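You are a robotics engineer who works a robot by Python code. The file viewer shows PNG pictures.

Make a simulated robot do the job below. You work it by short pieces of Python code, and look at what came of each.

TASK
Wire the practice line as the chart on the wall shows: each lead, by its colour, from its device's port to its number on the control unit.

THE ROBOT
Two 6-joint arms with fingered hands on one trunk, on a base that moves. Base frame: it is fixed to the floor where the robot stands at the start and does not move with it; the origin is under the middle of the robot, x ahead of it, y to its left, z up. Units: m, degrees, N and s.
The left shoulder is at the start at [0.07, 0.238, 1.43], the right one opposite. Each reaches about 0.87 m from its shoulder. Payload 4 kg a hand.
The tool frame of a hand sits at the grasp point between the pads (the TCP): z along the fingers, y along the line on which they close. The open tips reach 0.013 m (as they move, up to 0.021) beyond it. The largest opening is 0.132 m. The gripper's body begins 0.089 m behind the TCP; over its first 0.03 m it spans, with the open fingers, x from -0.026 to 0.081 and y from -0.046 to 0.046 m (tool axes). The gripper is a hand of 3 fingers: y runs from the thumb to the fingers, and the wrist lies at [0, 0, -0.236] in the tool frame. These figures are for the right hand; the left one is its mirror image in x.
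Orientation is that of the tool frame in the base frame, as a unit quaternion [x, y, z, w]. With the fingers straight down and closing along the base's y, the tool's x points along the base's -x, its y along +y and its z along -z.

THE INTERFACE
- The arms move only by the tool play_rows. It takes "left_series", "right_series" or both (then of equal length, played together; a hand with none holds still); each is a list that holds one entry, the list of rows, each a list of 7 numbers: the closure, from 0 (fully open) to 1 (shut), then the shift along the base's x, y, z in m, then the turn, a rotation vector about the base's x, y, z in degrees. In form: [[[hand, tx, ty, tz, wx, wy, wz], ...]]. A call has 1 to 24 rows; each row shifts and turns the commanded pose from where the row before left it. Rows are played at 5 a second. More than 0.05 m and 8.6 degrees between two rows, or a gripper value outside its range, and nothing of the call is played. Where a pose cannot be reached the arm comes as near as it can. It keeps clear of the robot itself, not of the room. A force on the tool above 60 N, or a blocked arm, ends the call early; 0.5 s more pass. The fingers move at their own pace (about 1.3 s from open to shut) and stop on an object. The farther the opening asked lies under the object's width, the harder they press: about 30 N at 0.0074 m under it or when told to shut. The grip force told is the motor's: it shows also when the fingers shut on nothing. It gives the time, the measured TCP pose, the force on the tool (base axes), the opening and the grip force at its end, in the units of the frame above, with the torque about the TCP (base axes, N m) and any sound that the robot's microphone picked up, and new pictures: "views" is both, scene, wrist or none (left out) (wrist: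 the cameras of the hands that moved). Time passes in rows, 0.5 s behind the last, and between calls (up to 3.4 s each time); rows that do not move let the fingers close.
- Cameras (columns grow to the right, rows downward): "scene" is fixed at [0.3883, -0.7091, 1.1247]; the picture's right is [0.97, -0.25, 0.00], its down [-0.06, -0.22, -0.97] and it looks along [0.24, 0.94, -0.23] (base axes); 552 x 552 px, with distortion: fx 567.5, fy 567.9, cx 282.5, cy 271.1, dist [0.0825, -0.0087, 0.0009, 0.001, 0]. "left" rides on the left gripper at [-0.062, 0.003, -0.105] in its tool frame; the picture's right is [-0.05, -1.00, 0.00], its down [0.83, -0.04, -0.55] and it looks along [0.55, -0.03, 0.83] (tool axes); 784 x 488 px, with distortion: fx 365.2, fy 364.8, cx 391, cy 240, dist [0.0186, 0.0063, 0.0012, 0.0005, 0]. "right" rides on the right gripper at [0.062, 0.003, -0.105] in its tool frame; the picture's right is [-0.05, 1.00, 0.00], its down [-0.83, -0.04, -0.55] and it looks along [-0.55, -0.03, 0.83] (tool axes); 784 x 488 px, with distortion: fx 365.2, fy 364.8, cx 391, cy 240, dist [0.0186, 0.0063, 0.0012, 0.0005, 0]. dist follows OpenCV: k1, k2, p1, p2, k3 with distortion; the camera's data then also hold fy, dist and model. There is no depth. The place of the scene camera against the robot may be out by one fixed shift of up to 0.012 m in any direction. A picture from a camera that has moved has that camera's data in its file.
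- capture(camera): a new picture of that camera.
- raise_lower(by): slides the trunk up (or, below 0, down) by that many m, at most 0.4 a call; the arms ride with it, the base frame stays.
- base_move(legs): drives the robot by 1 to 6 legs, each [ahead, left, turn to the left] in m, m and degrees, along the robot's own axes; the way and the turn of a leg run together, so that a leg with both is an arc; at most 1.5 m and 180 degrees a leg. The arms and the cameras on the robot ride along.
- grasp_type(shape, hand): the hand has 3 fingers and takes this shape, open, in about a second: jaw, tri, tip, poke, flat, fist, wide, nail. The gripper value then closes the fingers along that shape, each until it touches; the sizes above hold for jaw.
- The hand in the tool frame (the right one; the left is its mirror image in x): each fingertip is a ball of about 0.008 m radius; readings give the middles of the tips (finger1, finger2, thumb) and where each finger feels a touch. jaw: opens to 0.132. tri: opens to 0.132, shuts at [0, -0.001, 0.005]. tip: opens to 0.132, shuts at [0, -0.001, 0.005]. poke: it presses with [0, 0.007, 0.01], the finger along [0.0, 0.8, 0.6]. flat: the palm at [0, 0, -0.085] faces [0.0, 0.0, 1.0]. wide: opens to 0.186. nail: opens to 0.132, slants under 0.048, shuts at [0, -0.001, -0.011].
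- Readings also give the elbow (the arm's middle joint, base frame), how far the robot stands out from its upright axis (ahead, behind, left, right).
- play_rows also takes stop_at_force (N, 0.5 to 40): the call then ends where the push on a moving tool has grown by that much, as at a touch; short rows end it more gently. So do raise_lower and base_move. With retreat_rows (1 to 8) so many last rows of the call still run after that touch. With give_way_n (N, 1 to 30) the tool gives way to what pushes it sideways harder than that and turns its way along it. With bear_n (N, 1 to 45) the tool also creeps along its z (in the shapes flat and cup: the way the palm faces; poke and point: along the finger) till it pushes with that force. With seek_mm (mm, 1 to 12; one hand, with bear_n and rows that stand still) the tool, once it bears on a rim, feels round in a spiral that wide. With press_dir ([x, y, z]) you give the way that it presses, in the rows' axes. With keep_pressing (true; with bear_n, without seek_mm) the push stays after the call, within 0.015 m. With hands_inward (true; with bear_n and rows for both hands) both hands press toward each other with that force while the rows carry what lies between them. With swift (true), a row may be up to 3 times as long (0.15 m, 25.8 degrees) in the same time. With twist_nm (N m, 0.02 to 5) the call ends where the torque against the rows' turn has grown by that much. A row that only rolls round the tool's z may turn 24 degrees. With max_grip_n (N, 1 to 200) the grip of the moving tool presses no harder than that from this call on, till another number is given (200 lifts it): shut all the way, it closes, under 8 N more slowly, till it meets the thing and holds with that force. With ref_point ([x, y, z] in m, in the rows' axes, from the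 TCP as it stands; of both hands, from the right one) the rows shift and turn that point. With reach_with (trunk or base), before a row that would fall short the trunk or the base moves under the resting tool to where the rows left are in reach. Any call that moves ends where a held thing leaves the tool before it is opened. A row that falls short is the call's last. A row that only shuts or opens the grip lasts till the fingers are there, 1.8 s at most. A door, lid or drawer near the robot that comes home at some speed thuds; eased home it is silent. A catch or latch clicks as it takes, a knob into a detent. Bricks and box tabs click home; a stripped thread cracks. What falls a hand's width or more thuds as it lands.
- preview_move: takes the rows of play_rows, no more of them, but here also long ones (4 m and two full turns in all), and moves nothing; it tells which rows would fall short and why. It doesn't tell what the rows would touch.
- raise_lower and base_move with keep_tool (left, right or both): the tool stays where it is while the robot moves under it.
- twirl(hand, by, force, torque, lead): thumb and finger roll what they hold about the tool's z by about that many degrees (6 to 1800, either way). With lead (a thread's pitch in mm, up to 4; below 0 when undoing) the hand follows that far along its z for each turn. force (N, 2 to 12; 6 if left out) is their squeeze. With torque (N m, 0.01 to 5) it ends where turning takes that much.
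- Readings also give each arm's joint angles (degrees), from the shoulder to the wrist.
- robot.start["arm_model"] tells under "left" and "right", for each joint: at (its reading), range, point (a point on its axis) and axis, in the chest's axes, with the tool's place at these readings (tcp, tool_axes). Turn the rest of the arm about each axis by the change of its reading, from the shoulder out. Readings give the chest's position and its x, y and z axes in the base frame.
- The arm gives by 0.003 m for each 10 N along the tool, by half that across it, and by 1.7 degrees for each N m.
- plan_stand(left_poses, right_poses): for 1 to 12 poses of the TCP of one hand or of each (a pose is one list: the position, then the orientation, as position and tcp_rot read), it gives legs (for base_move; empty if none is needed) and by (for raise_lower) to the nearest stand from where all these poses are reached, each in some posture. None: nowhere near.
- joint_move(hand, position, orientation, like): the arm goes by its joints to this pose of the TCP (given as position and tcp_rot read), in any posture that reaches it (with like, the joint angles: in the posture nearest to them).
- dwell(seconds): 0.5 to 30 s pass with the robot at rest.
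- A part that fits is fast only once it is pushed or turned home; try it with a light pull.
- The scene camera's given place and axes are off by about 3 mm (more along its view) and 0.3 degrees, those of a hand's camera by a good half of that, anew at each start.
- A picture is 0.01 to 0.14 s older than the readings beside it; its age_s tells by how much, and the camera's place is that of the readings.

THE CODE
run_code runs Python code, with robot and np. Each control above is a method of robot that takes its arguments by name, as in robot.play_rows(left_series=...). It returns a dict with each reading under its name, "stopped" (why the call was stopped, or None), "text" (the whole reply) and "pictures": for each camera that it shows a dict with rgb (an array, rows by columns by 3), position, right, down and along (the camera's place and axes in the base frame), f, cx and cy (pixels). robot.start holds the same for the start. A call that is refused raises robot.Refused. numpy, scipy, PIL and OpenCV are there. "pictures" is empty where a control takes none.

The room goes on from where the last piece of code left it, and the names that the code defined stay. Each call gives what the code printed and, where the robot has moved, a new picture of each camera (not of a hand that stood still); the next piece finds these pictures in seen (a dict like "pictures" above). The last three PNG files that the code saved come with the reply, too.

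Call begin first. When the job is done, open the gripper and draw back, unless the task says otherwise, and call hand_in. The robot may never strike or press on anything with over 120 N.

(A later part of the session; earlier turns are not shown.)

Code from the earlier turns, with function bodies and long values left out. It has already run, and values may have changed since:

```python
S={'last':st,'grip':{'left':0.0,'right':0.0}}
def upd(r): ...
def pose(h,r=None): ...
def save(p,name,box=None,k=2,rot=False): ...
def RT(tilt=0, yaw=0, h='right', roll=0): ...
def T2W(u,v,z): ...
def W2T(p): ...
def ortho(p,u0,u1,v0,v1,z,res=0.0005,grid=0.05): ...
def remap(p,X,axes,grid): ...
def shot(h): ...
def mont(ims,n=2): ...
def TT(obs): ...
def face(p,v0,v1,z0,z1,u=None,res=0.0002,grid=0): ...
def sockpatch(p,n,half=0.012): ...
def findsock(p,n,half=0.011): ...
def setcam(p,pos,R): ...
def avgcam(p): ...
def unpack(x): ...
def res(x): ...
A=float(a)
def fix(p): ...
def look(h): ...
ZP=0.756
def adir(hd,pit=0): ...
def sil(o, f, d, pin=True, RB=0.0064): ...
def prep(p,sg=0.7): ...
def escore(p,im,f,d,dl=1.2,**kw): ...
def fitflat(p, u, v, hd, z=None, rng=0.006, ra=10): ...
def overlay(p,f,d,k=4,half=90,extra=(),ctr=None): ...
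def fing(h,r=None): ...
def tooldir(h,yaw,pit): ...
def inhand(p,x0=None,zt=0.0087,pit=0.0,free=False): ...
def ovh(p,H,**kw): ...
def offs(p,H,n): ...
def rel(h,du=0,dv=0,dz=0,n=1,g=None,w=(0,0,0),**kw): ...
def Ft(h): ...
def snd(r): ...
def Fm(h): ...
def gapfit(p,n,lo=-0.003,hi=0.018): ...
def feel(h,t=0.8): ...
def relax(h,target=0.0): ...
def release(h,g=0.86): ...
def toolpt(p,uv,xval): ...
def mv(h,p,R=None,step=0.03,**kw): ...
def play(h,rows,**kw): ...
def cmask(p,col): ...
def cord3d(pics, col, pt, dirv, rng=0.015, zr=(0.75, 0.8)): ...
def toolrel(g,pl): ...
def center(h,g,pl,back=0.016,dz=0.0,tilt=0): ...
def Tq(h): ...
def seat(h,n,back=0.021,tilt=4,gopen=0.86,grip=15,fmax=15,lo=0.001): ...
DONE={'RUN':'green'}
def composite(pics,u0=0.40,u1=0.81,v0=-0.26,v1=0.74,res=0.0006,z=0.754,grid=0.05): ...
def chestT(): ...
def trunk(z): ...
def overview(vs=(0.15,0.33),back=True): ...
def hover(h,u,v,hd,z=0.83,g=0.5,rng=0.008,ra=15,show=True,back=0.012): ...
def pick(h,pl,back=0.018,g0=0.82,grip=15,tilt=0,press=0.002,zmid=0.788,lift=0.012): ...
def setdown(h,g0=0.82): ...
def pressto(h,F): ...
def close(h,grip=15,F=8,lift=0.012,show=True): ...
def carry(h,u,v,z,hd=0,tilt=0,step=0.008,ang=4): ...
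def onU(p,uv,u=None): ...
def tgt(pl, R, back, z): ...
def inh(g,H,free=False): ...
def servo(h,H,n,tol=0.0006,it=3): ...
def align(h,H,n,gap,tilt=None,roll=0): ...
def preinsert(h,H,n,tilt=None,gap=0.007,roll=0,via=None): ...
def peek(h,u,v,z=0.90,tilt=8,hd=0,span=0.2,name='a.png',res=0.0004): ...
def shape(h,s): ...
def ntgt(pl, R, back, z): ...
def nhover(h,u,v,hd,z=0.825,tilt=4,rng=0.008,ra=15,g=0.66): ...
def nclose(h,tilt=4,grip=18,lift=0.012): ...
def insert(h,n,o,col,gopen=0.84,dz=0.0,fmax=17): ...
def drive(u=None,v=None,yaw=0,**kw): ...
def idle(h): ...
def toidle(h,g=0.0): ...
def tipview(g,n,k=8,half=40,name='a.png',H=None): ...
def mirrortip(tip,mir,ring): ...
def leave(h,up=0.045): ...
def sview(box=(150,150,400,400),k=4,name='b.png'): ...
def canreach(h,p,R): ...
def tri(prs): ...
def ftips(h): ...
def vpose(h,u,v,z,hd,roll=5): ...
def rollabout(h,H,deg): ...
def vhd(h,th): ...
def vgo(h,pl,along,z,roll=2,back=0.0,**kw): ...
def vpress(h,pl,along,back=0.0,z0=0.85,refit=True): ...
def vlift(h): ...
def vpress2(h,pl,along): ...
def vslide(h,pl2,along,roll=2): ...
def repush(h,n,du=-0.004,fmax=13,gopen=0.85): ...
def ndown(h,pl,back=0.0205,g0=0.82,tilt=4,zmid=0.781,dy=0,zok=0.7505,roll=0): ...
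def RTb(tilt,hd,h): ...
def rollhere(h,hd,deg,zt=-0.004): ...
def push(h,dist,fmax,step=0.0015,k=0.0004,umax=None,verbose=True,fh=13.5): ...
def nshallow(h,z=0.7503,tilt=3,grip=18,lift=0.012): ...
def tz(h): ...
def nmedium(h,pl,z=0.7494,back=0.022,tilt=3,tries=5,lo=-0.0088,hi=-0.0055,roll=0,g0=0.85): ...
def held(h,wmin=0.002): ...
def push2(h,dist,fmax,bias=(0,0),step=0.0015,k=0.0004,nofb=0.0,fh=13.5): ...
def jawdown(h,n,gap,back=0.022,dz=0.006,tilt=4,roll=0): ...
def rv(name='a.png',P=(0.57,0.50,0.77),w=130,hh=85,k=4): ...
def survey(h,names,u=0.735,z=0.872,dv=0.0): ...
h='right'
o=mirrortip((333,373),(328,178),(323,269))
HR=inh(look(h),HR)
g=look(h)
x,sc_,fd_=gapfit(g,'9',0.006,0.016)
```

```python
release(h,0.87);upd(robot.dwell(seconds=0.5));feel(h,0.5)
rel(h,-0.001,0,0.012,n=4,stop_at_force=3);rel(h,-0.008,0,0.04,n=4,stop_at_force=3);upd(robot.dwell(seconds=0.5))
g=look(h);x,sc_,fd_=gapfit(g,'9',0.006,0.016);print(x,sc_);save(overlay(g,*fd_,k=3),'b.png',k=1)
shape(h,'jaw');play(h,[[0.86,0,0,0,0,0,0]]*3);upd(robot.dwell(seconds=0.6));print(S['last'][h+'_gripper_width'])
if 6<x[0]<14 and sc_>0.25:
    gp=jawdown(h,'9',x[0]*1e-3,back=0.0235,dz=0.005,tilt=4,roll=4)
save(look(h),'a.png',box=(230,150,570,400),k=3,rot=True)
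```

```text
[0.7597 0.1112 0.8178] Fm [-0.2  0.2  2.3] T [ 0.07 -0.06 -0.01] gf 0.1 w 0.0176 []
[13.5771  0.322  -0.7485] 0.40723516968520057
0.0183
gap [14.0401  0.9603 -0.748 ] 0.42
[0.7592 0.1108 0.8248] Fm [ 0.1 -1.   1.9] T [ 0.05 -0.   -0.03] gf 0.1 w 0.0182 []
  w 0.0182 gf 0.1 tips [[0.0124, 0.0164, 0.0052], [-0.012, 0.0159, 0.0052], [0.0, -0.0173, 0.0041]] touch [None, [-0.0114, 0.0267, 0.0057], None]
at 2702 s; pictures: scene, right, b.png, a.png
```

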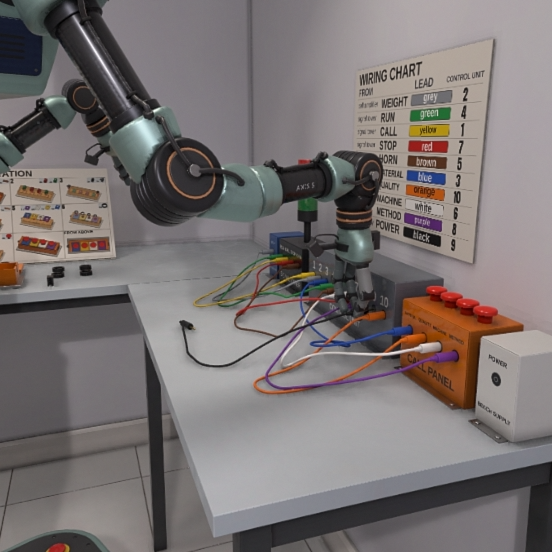

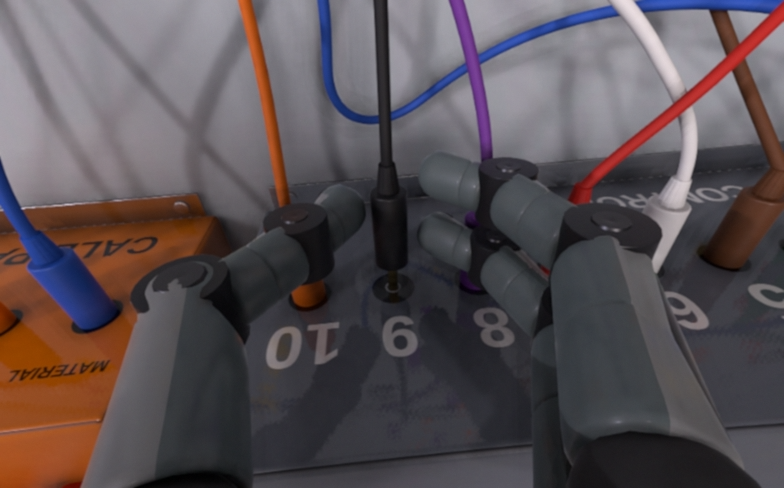

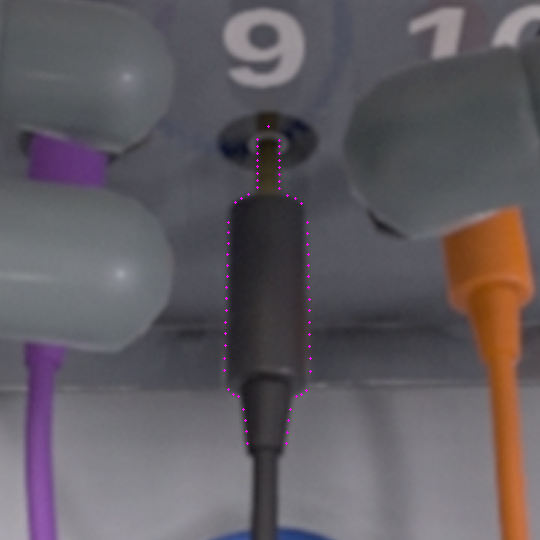

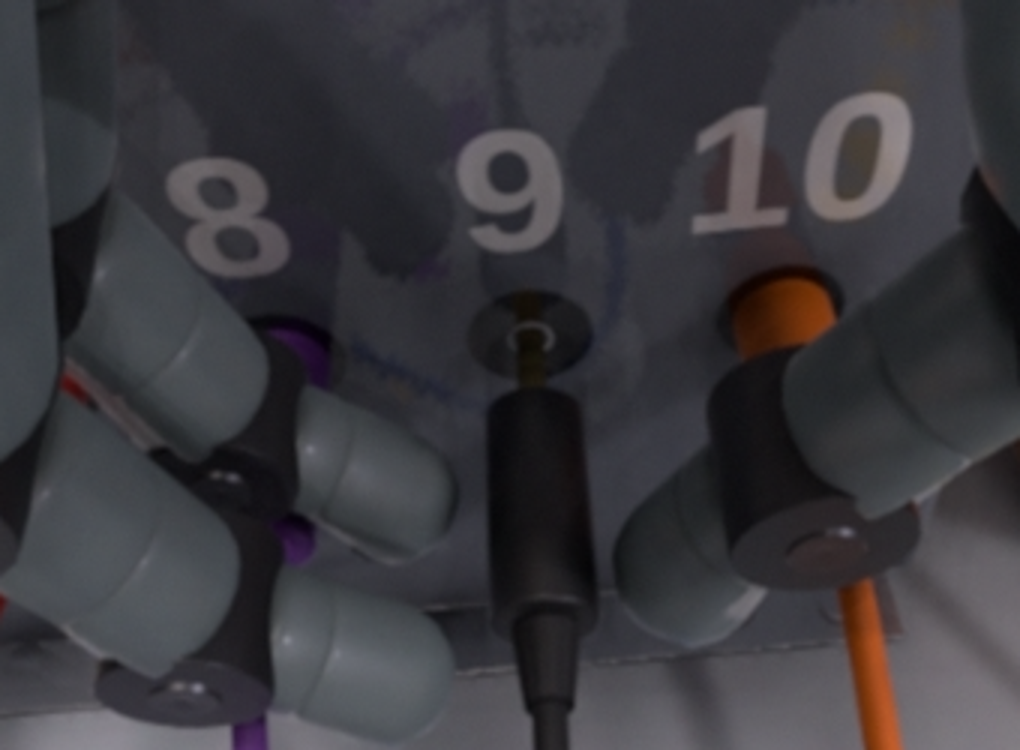

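```python
play(h,[[1,0,0,0,0,0,0]]*3,max_grip_n=15);feel(h,0.5);fing(h)
snap=push2(h,0.028,21)
g=look(h);x,sc_,fd_=gapfit(g,'9',-0.003,0.014);print(snap,x,sc_);save(overlay(g,*fd_,k=3),'a.png',k=1);fing(h)
```

```text
[0.7577 0.1117 0.8242] Fm [-0.8  0.   0.4] T [0.02 0.02 0.02] gf 7.5 w 0.0067 []
  w 0.0067 gf 7.5 tips [[0.012, 0.0106, 0.0049], [-0.012, 0.0123, 0.0051], [0.0005, -0.0117, 0.0039]] touch [[0.0104, 0.004, 0.0069], [-0.0105, 0.0052, 0.0072], [0.0004, -0.0058, 0.0067]]
HEARD snap
   758.1:-3,0,1[-0.03] 758.0:-5,-0,1[0.02] 758.6:-7,0,0[0.01] 759.5:-9,0,0[0.00] 759.8:-11,0,1[0.05] 760.8:-13,-0,1[0.00] 761.0:-14,0,1[0.03] 761.3:-16,0,1[0.01] 764.0:-15,-0,2[0.04] 764.3:-16,-2,2[0.03] 764.5:-15,-1,3[0.06] 764.9:-15,-1,2[0.06] 768.7:-13,-0,1[0.06] 769.9:-15,-0,2[0.08] 773.4:-10,0,0[0.09] SNAP 773.6:-12,0,1[0.06] 773.8:-14,0,-0[0.07] T [-0.05  0.11  0.07]
True [-3.4375  1.1997  0.6343] 0.28963448891514226
  w 0.005 gf 15.1 tips [[0.0125, 0.0088, 0.0056], [-0.0123, 0.0107, 0.005], [0.0, -0.0112, 0.0036]] touch [[0.0075, 0.0048, 0.0062], [-0.0109, 0.0058, 0.0074], [0.001, -0.0046, 0.0064]]
at 2721 s; pictures: scene, right, a.png
```

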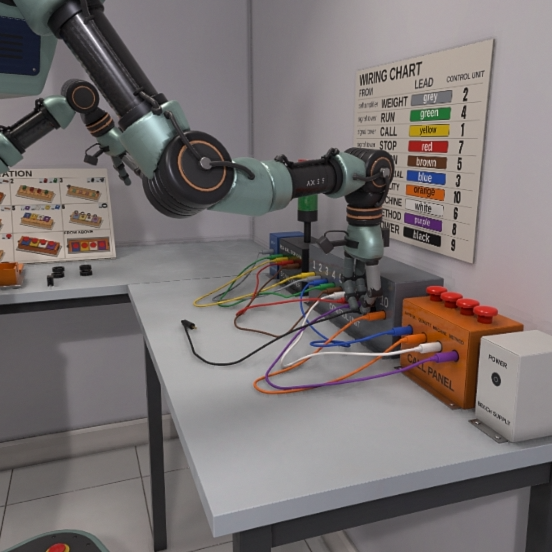

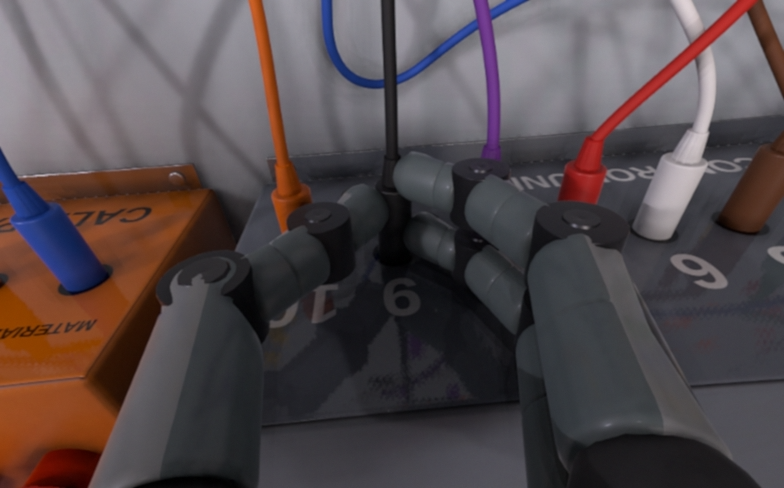

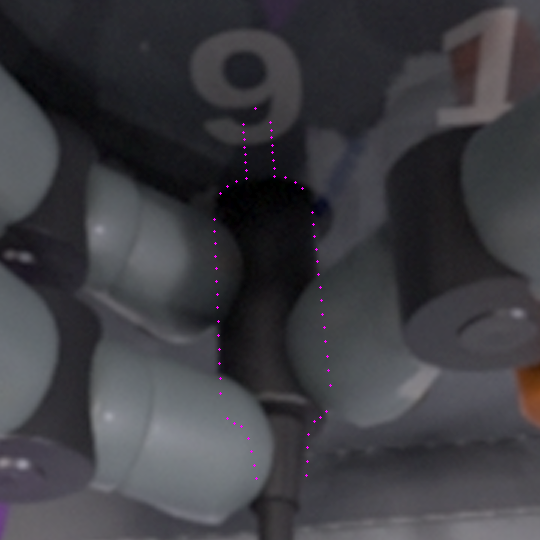

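```python
push2(h,0.004,19,step=0.001)
DONE['9']='black'
release(h,0.88);upd(robot.dwell(seconds=0.5))
leave(h,0.045);rel(h,du=-0.02,n=2)
sv=survey(h,['10','9','8','7','6','5'])
```

```text
773.9:-16,0,-0[0.06] 773.3:-17,1,0[0.06] 773.4:-20,-0,1[0.11] T [-0.02  0.11  0.11]
10 [-0.68 -0.17  0.37] 0.57
9 [-3.22  0.44 -0.99] 0.4
8 [ 0.02  0.16 -0.01] 0.43
7 [-0.58  0.19 -0.24] 0.53
6 [-0.02  0.51  0.19] 0.52
5 [-0.66  0.05  0.13] 0.41
at 2740 s; pictures: scene, right, a.png
```

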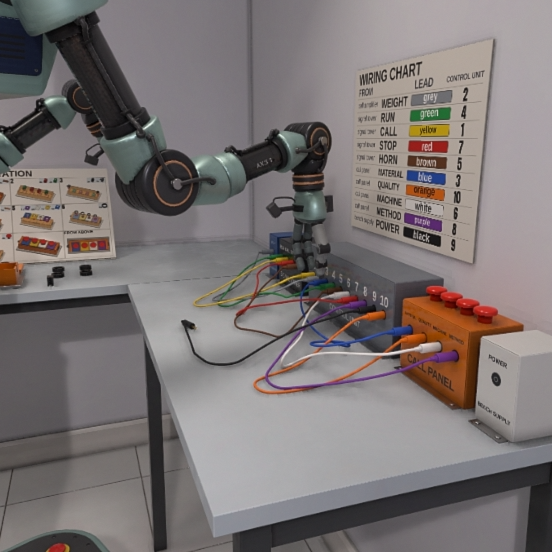

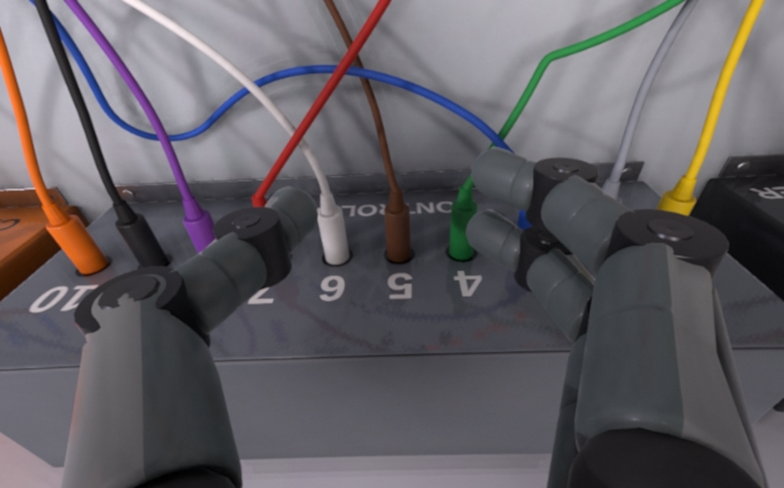

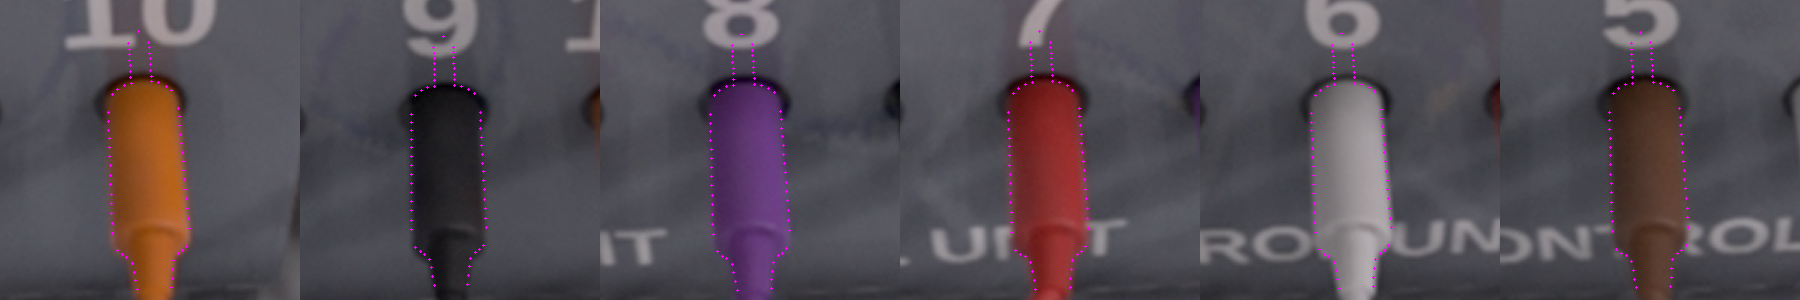

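```python
rel(h,du=-0.06,dz=0.05,n=3);trunk(1.42)
drive(u=0.04,v=0.32,yaw=23);shape(h,'nail')
mv(h,T2W(0.49,0.28,0.87),RT(4,A-55,h),g=0.66);upd(robot.dwell(seconds=0.6))
g=look(h);save(ortho(g,0.40,0.60,0.12,0.36,ZP),'b.png',k=1.6)
```

```text
base [0.0423 0.3169] 22.8 None
at 2748 s; pictures: scene, right, left, b.png
```

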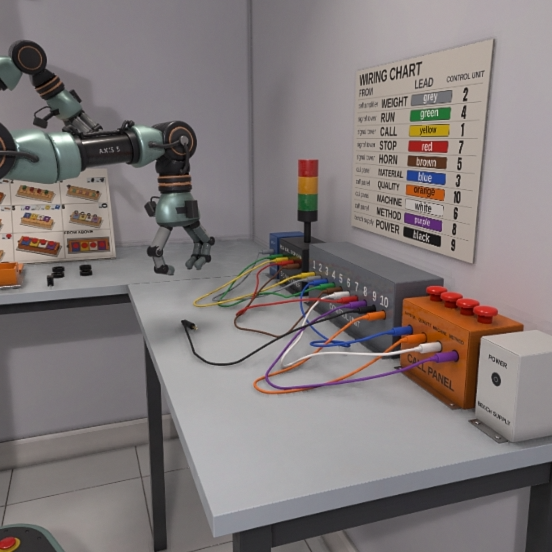

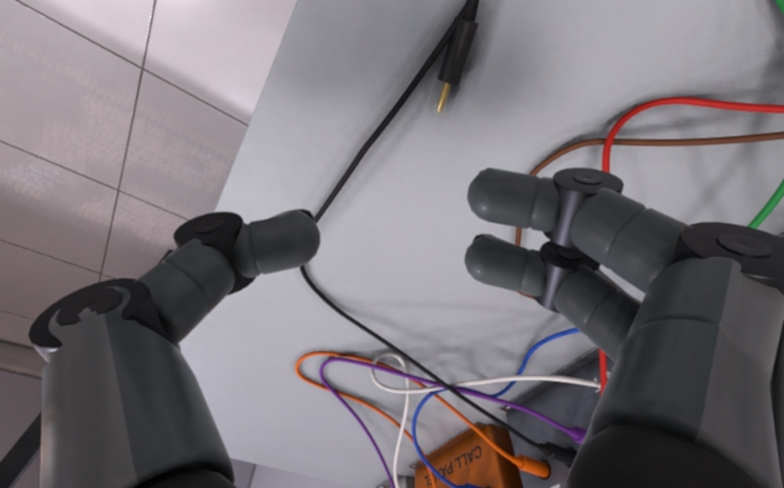

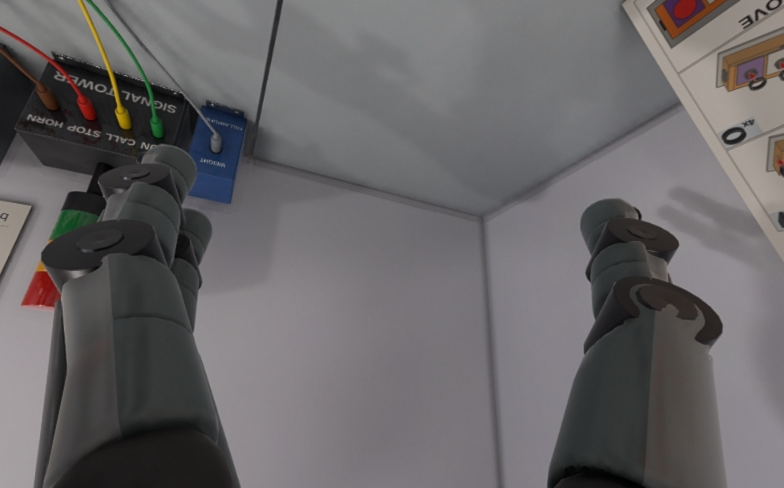

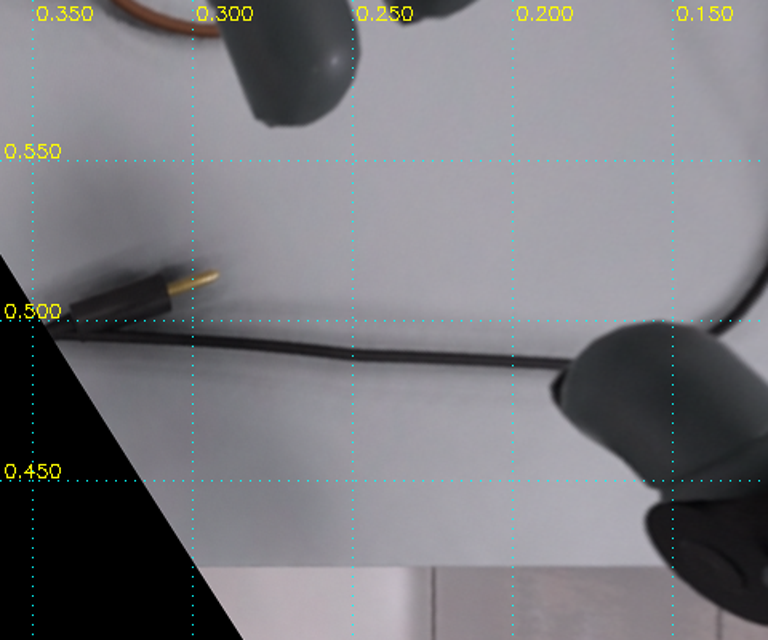

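```python
shape(h,'jaw');play(h,[[0.97,0,0,0,0,0,0]]*2,max_grip_n=18)
mv(h,T2W(0.535,0.17,0.82),RT(0,A+10,h))
r=mv(h,T2W(0.535,0.17,0.775),RT(0,A+10,h),step=0.008,stop_at_force=2)
r=rel(h,dz=-0.015,n=10,stop_at_force=1.5);feel(h,0.5)
rel(h,dz=0.0018);feel(h,0.5)
r=rel(h,-0.03,-0.065,0,n=14,stop_at_force=3);feel(h,0.5)
sview(box=(130,270,370,420),k=4)
```

```text
touch stop stopped in row 9 (
[0.5345 0.17   0.7637] Fm [ 0.3 -0.   0.5] T [-0.01 -0.02  0.05] gf 0.1 w 0.0047 []
[0.5346 0.1699 0.7658] Fm [-0.2 -0.2 -0.1] T [ 0.    0.01 -0.05] gf 0.1 w 0.0046 []
touch stop stopped in row 14 
[0.5057 0.1081 0.7666] Fm [ 0.1 -0.3  0.2] T [ 0.02 -0.    0.03] gf 0.1 w 0.0035 []
at 2767 s; pictures: scene, right, b.png
```

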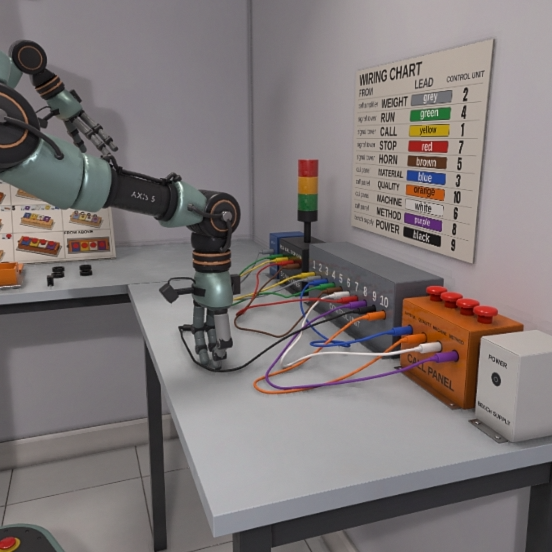

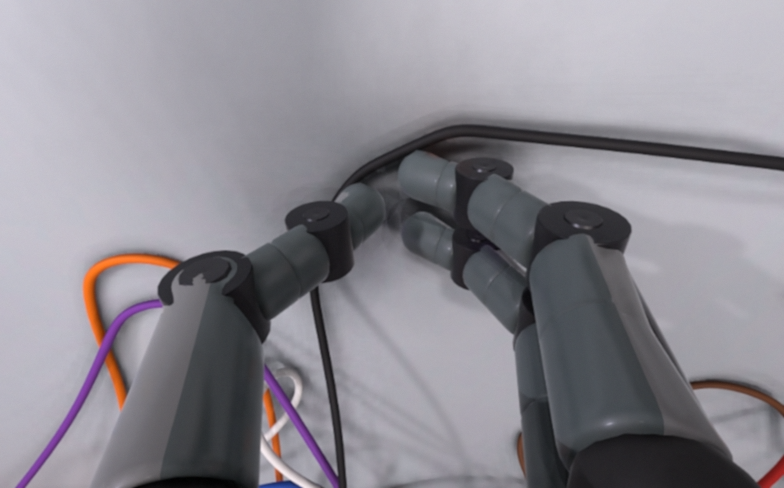

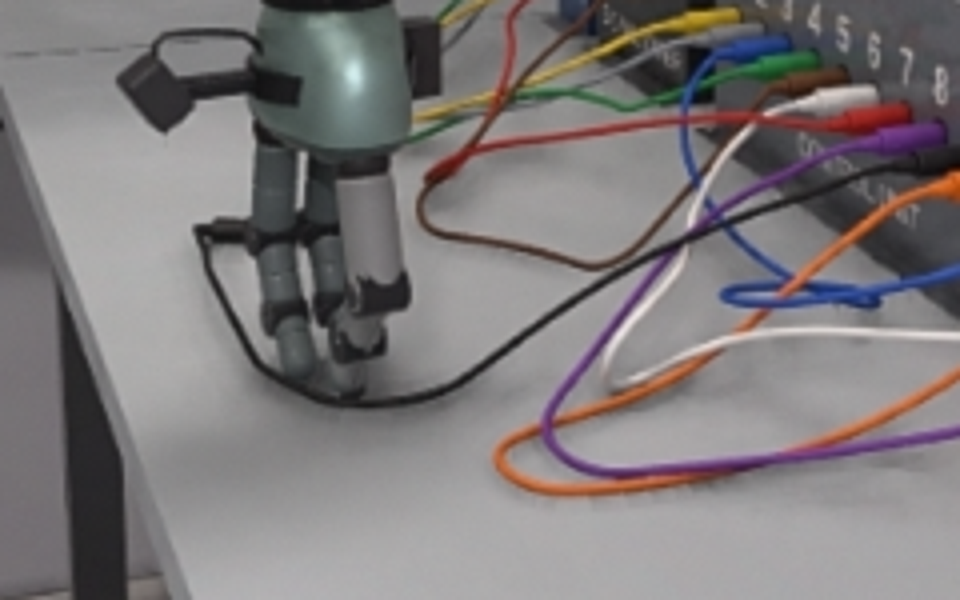

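```python
rel(h,dz=-0.0005)
r=rel(h,0.0,-0.04,0,n=9,stop_at_force=4);feel(h,0.5)
sview(box=(130,270,370,420),k=4,name='a.png')
rel(h,0.004,0.01,0.002,n=3);rel(h,dz=0.02,n=4);rel(h,dz=0.07,n=4)
shape(h,'nail')
mv(h,T2W(0.48,0.26,0.86),RT(4,A+10,h),g=0.66);upd(robot.dwell(seconds=0.6))
g=look(h);save(ortho(g,0.44,0.60,0.12,0.36,ZP),'b.png',k=1.6)
```

```text
[0.5056 0.07   0.7668] Fm [1.  0.6 0.5] T [-0.01  0.   -0.02] gf 0.1 w 0.0034 []
at 2780 s; pictures: scene, right, a.png, b.png
```

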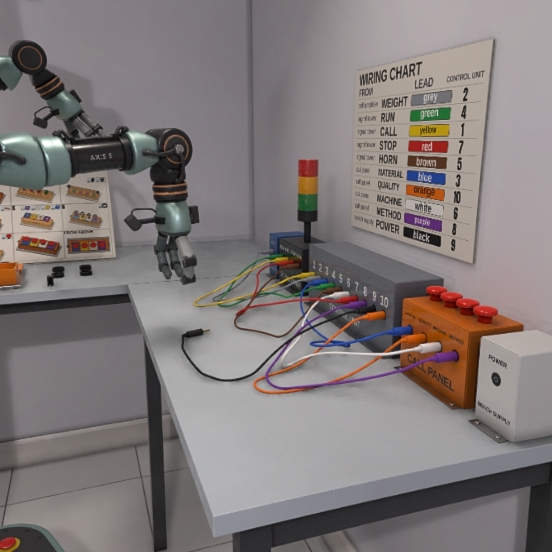

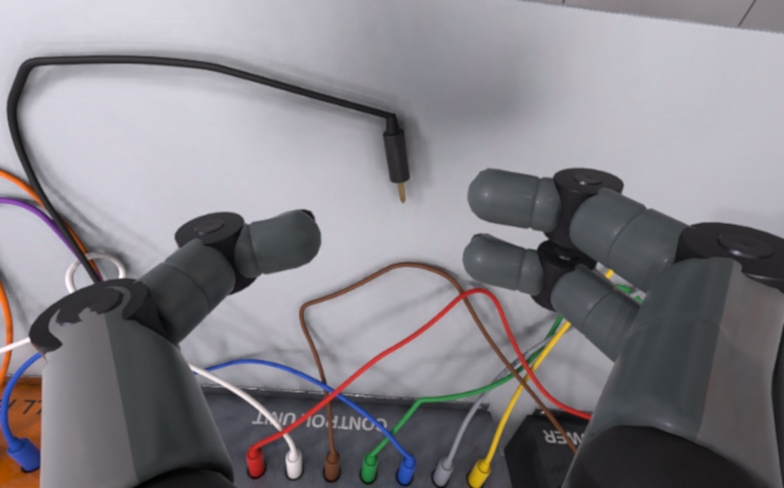

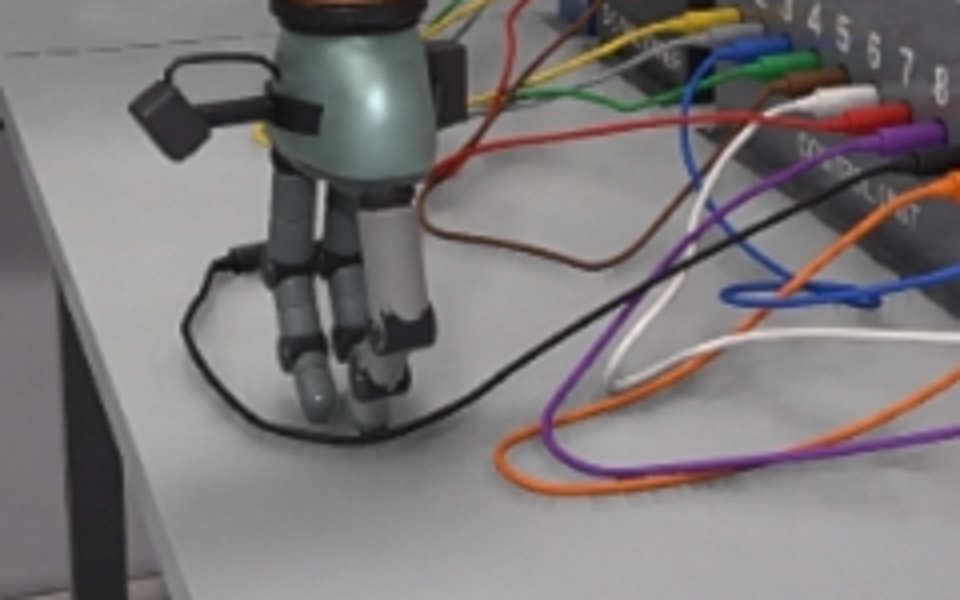

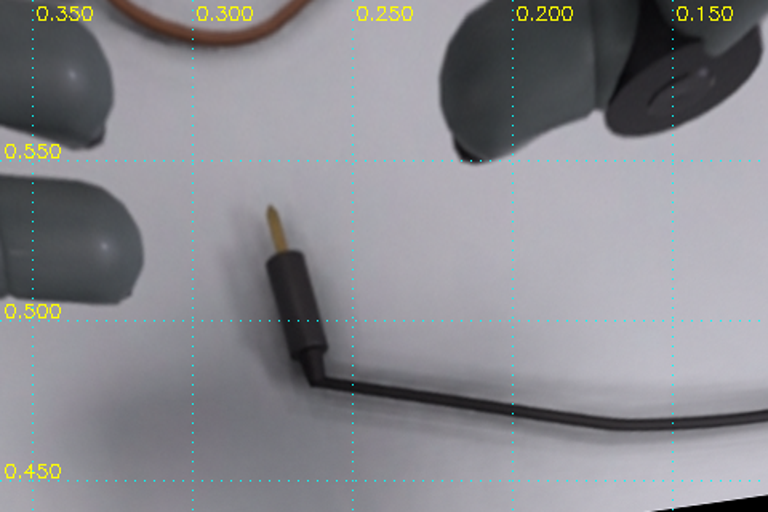

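```python
g,pl=nhover(h,0.505,0.267,15,tilt=3)
pl=ndown(h,pl,back=0.0215,tilt=3)
HR=nclose(h,3);print(tz(h))
```

```text
plug [ 0.505   0.2676 15.1045  0.4435]
mid front 19.6 lat@tcp -0.2 z 17.8 yaw -0.1 0.39
touch stop stopped in row 13 
down z 0.7478 front 21.9 lat@tcp -0.9 z -7.0 yaw 0.5 [0.8 0.8 2.2] [ 0.01  0.05 -0.02] 0.36
press 4.3 [-0.8  0.4  2. ] zt -0.0099 gf 17.9
  w 0.006 gf 17.9 tips [[0.0114, 0.0099, -0.0124], [-0.0114, 0.01, -0.0117], [-0.0003, -0.0135, -0.0124]] touch [[0.0108, 0.0041, -0.0112], [-0.0114, 0.0042, -0.0116], [-0.0009, -0.0064, -0.013]]
inhand [23.6886 -2.769  -5.8359] 0.43 free [33.6339 -3.68   -5.5096  3.7938  1.7138] 0.46
-0.011933333333333332
at 2797 s; pictures: scene, right, a.png
```

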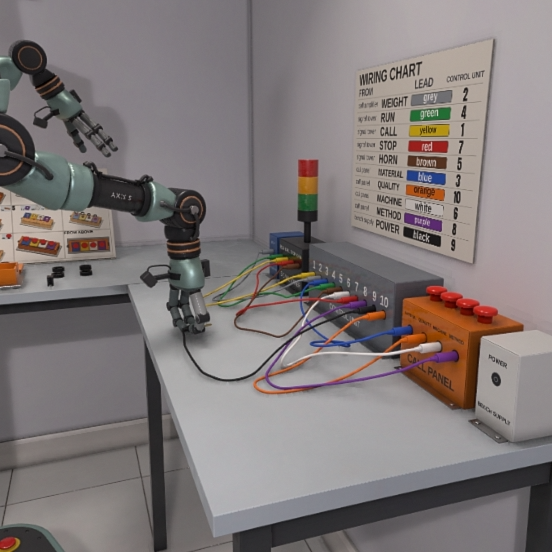

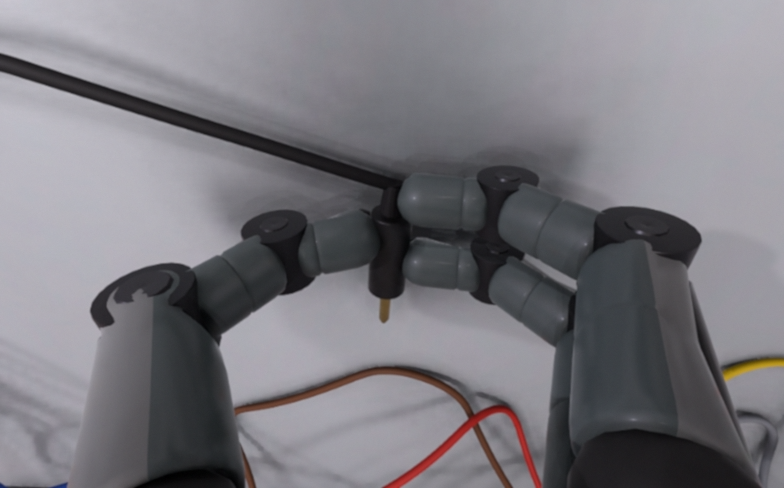

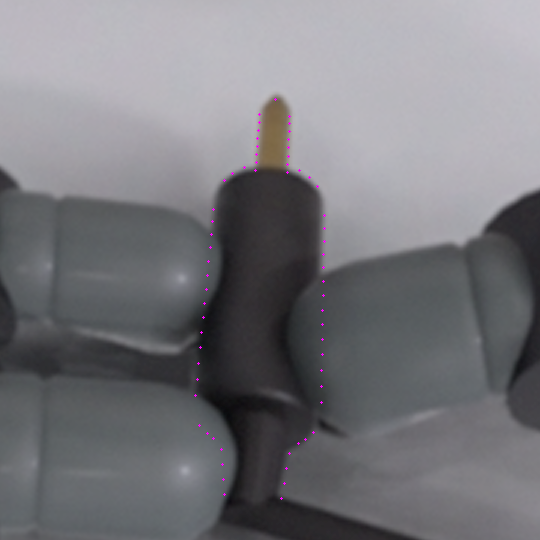

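```python
carry(h,0.51,0.25,0.86,20,4)
carry(h,0.56,0.24,0.99,23,20)
sview(box=(130,150,450,420),k=3,name='a.png')
drive(yaw=0,stop_at_force=15);held(h);print(W2T(pose(h)[0]),Ft(h))
drive(u=0.15,v=0.10,stop_at_force=15);held(h);print(W2T(pose(h)[0]),Ft(h))
r=upd(robot.raise_lower(by=-0.09,stop_at_force=5));held(h);print(chestT());fing(h)
sview(box=(130,150,552,500),k=2.5)
```

```text
carry [ 0.8 -0.5 -1. ] 0.006;  carry [ 0.4 -0.  -0.3] 0.006;base [0.0423 0.3167] -0.4 None
[0.4888 0.0442 0.9891] [-0.5  0.8 -0.3]
base [0.148  0.0968] -0.1 None
[ 0.5968 -0.1722  0.9896] [ 0.  -0.8  0.1]
[0.1499 0.1022 1.3298]
  w 0.006 gf 18.0 tips [[0.0114, 0.0099, -0.0124], [-0.0114, 0.01, -0.0117], [-0.0003, -0.0135, -0.0124]] touch [[0.0109, 0.004, -0.0103], [-0.0107, 0.0032, -0.0108], [-0.0004, -0.007, -0.0136]]
at 2820 s; pictures: scene, right, left, a.png, b.png
```

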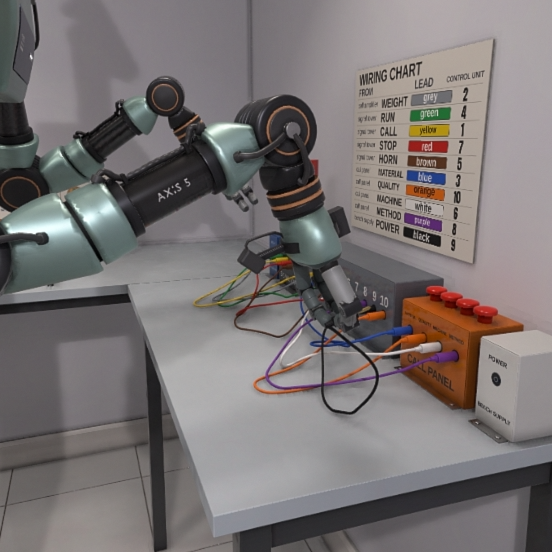

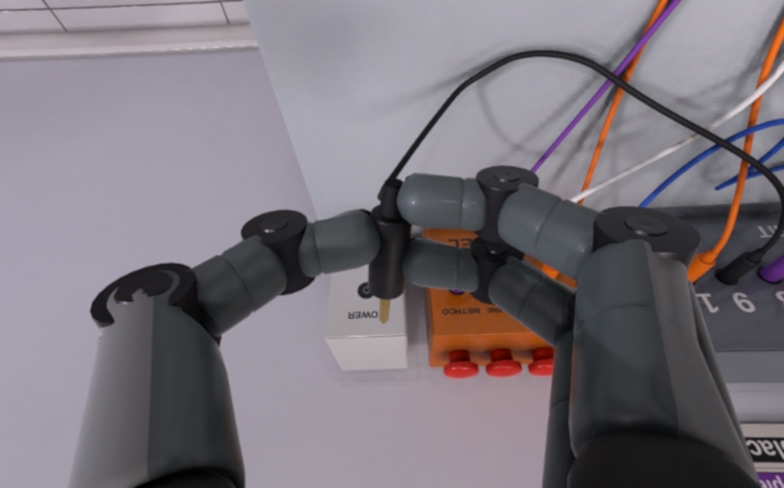

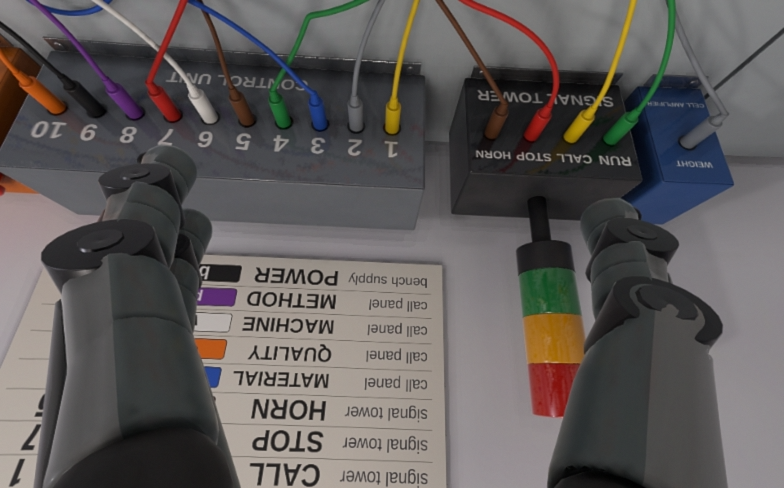

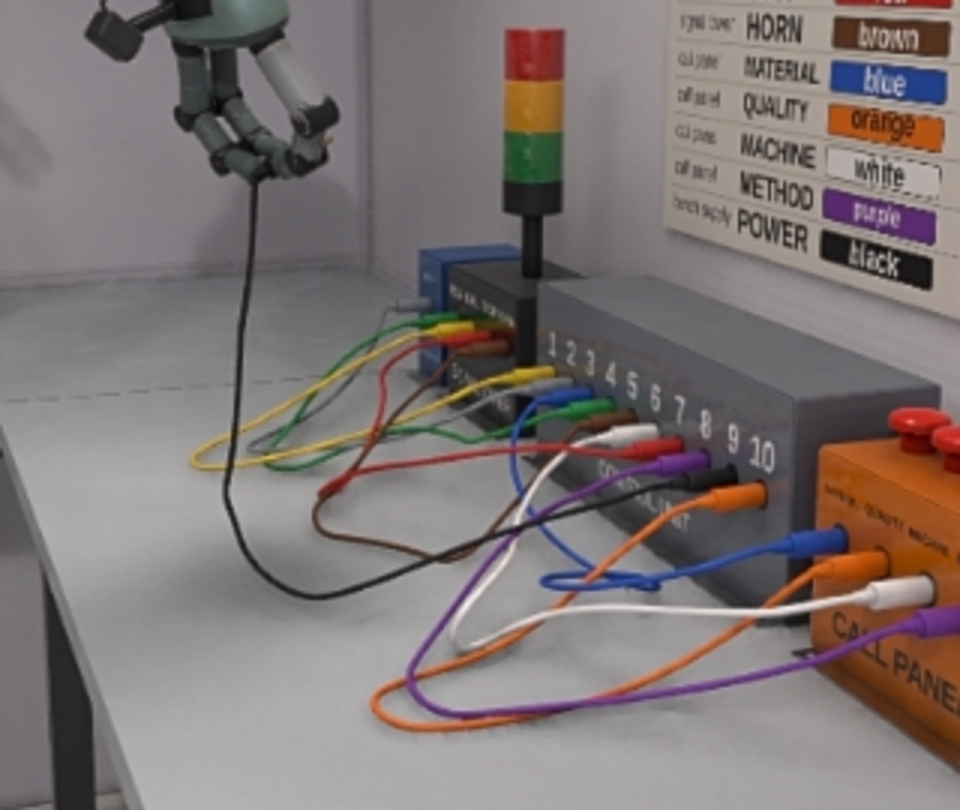

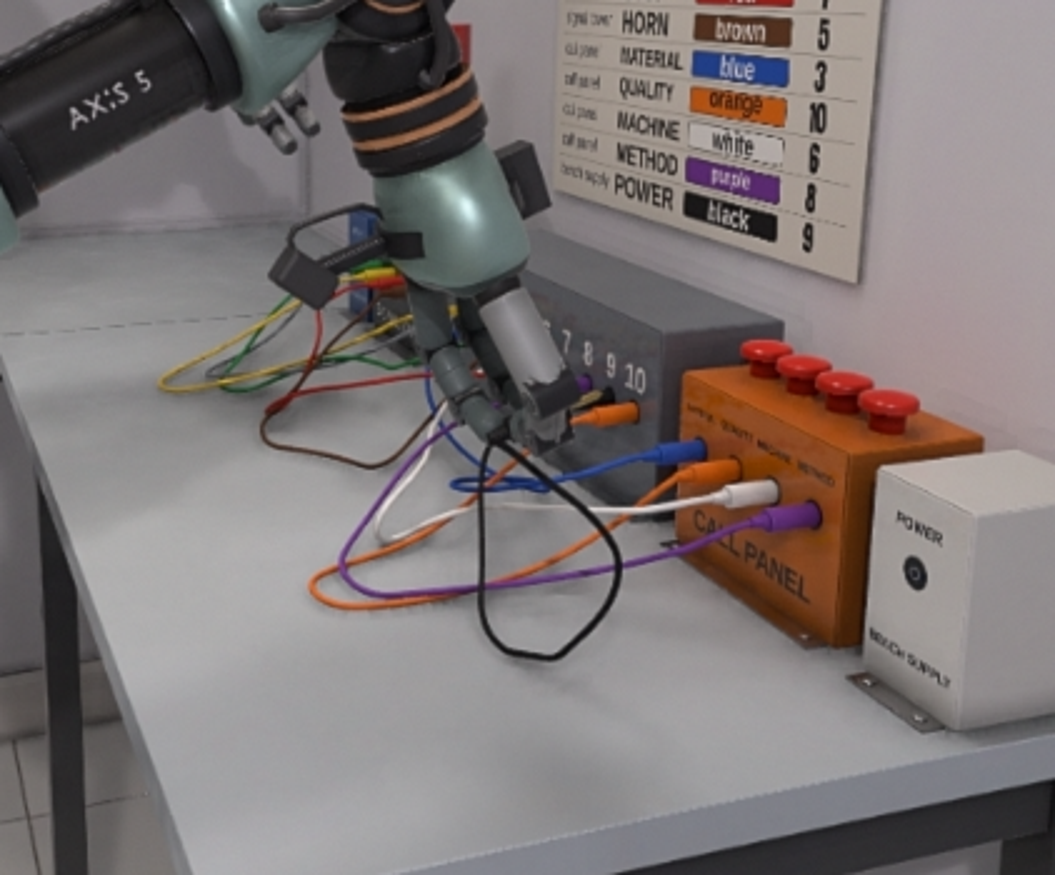

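```python
carry(h,0.68,-0.20,0.90,0,8)
sview(box=(230,230,552,500),k=3,name='a.png')
carry(h,0.72,-0.203,0.835,0,3)
g=look(h);HR=inh(g,HR);Hf=inh(g,HR,True);print(HR['x'],HR['sc'],Hf['x'],Hf['sc']);fing(h)
sview(box=(230,230,552,500),k=3)
```

```text
carry [-0.3 -0.4  0.1] 0.006;  carry [ 0.8  0.2 -1. ] 0.0059;[23.5896 -2.7678 -6.0714] 0.42700849972379584 [25.1542 -2.8962 -6.3528 -5.6365  1.0618] 0.44573668678425754
  w 0.0059 gf 18.6 tips [[0.0125, 0.0093, -0.0121], [-0.0114, 0.01, -0.0117], [-0.0003, -0.0135, -0.0124]] touch [[0.0115, 0.0035, -0.011], [-0.0108, 0.004, -0.0111], [-0.0015, -0.0079, -0.0118]]
at 2825 s; pictures: scene, right, a.png, b.png
```

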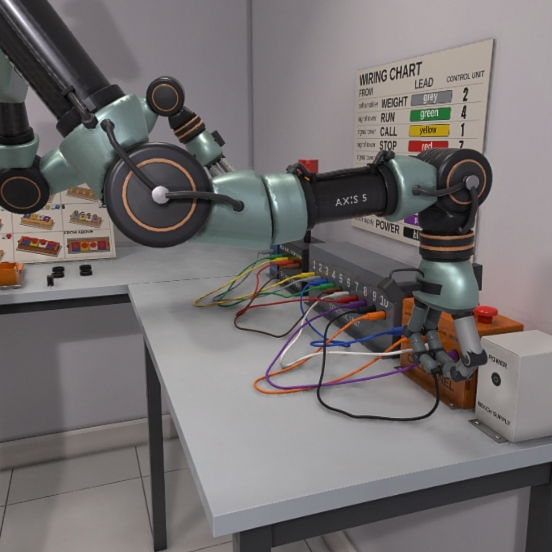

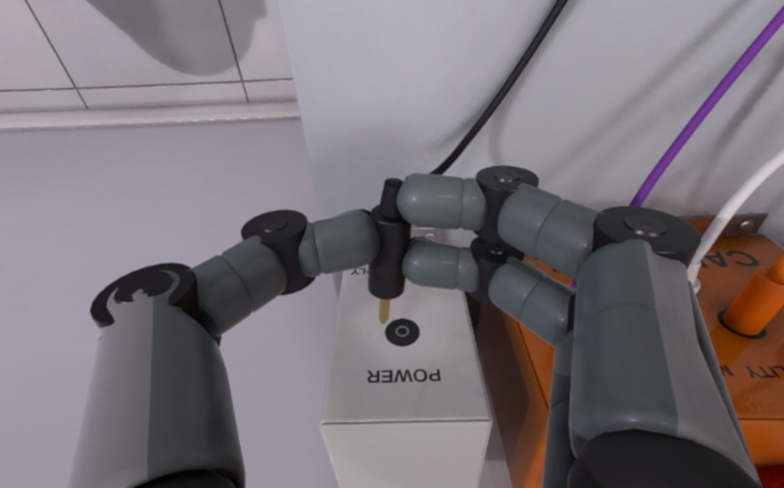

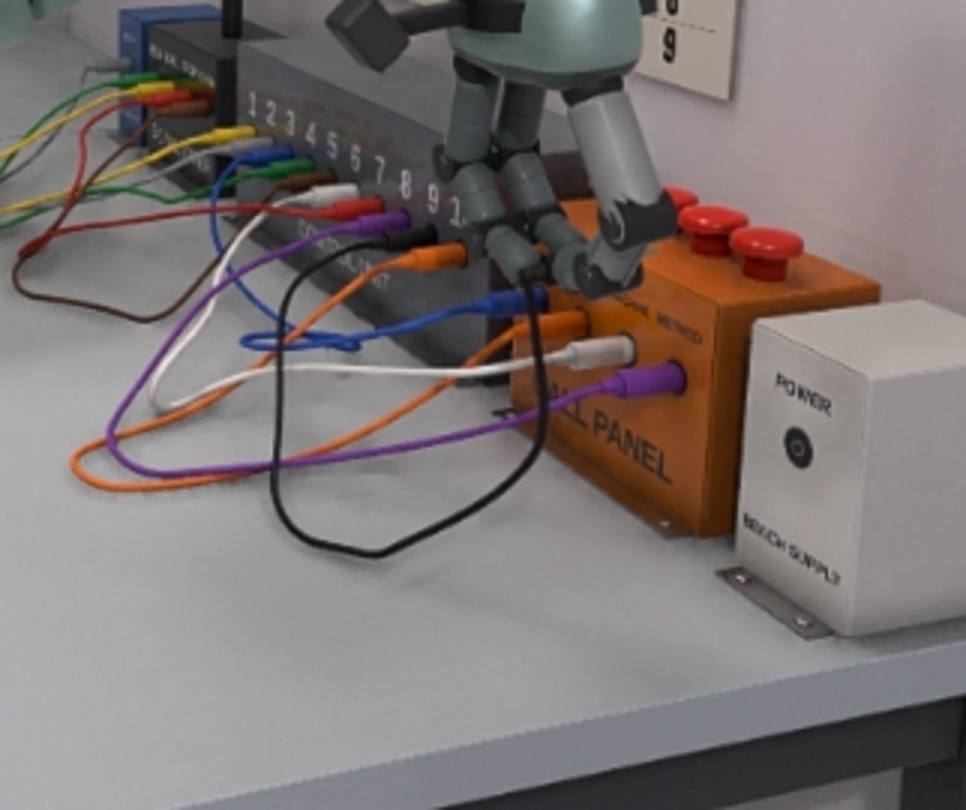

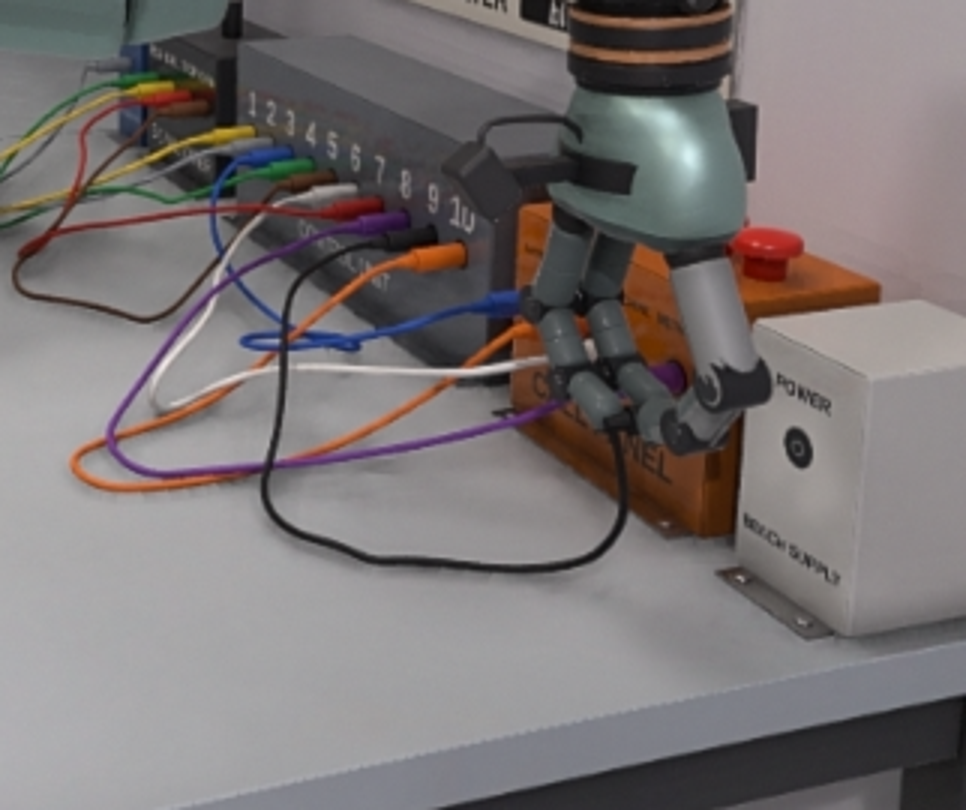

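```python
HR['zt']=-0.009;HR['pit']=-1.5
HR,o=preinsert(h,HR,'POWER',tilt=2.5,gap=0.007,roll=2)
g=look(h);tipview(g,'POWER',H=HR,name='b.png');print(Fm(h),Tq(h))
```

```text
socket-tip mm (u,v,z) [ 7.59  1.37 -0.15] ring [0.44 0.77 0.93] yaw 0.1 pitch 0.8
socket-tip mm (u,v,z) [ 6.39 -0.34  0.73] ring [-0.07  0.26  0.91] yaw 0.2 pitch 0.8
socket-tip mm (u,v,z) [ 6.45 -0.33  0.75] ring [-0.04  0.17  0.91] yaw 0.2 pitch 0.8
socket-tip mm (u,v,z) [5.8  0.13 0.62] ring [0.35 1.19 0.89] yaw 0.2 pitch 0.8
[23.19   -2.7262 -6.2463] 0.4 free [25.3878 -2.9241 -6.3481 -5.1543  1.7388] 0.41 [0.  0.1 0.3]
  w 0.0059 gf 17.8 tips [[0.0125, 0.0093, -0.0121], [-0.0114, 0.01, -0.0117], [-0.0003, -0.0135, -0.0124]] touch [[0.0106, 0.0038, -0.0101], [-0.0113, 0.0043, -0.0114], [-0.0011, -0.0072, -0.0122]]
[0.  0.1 0.3] [ 0.02 -0.01 -0.01]
at 2830 s; pictures: scene, right, a.png, b.png
```

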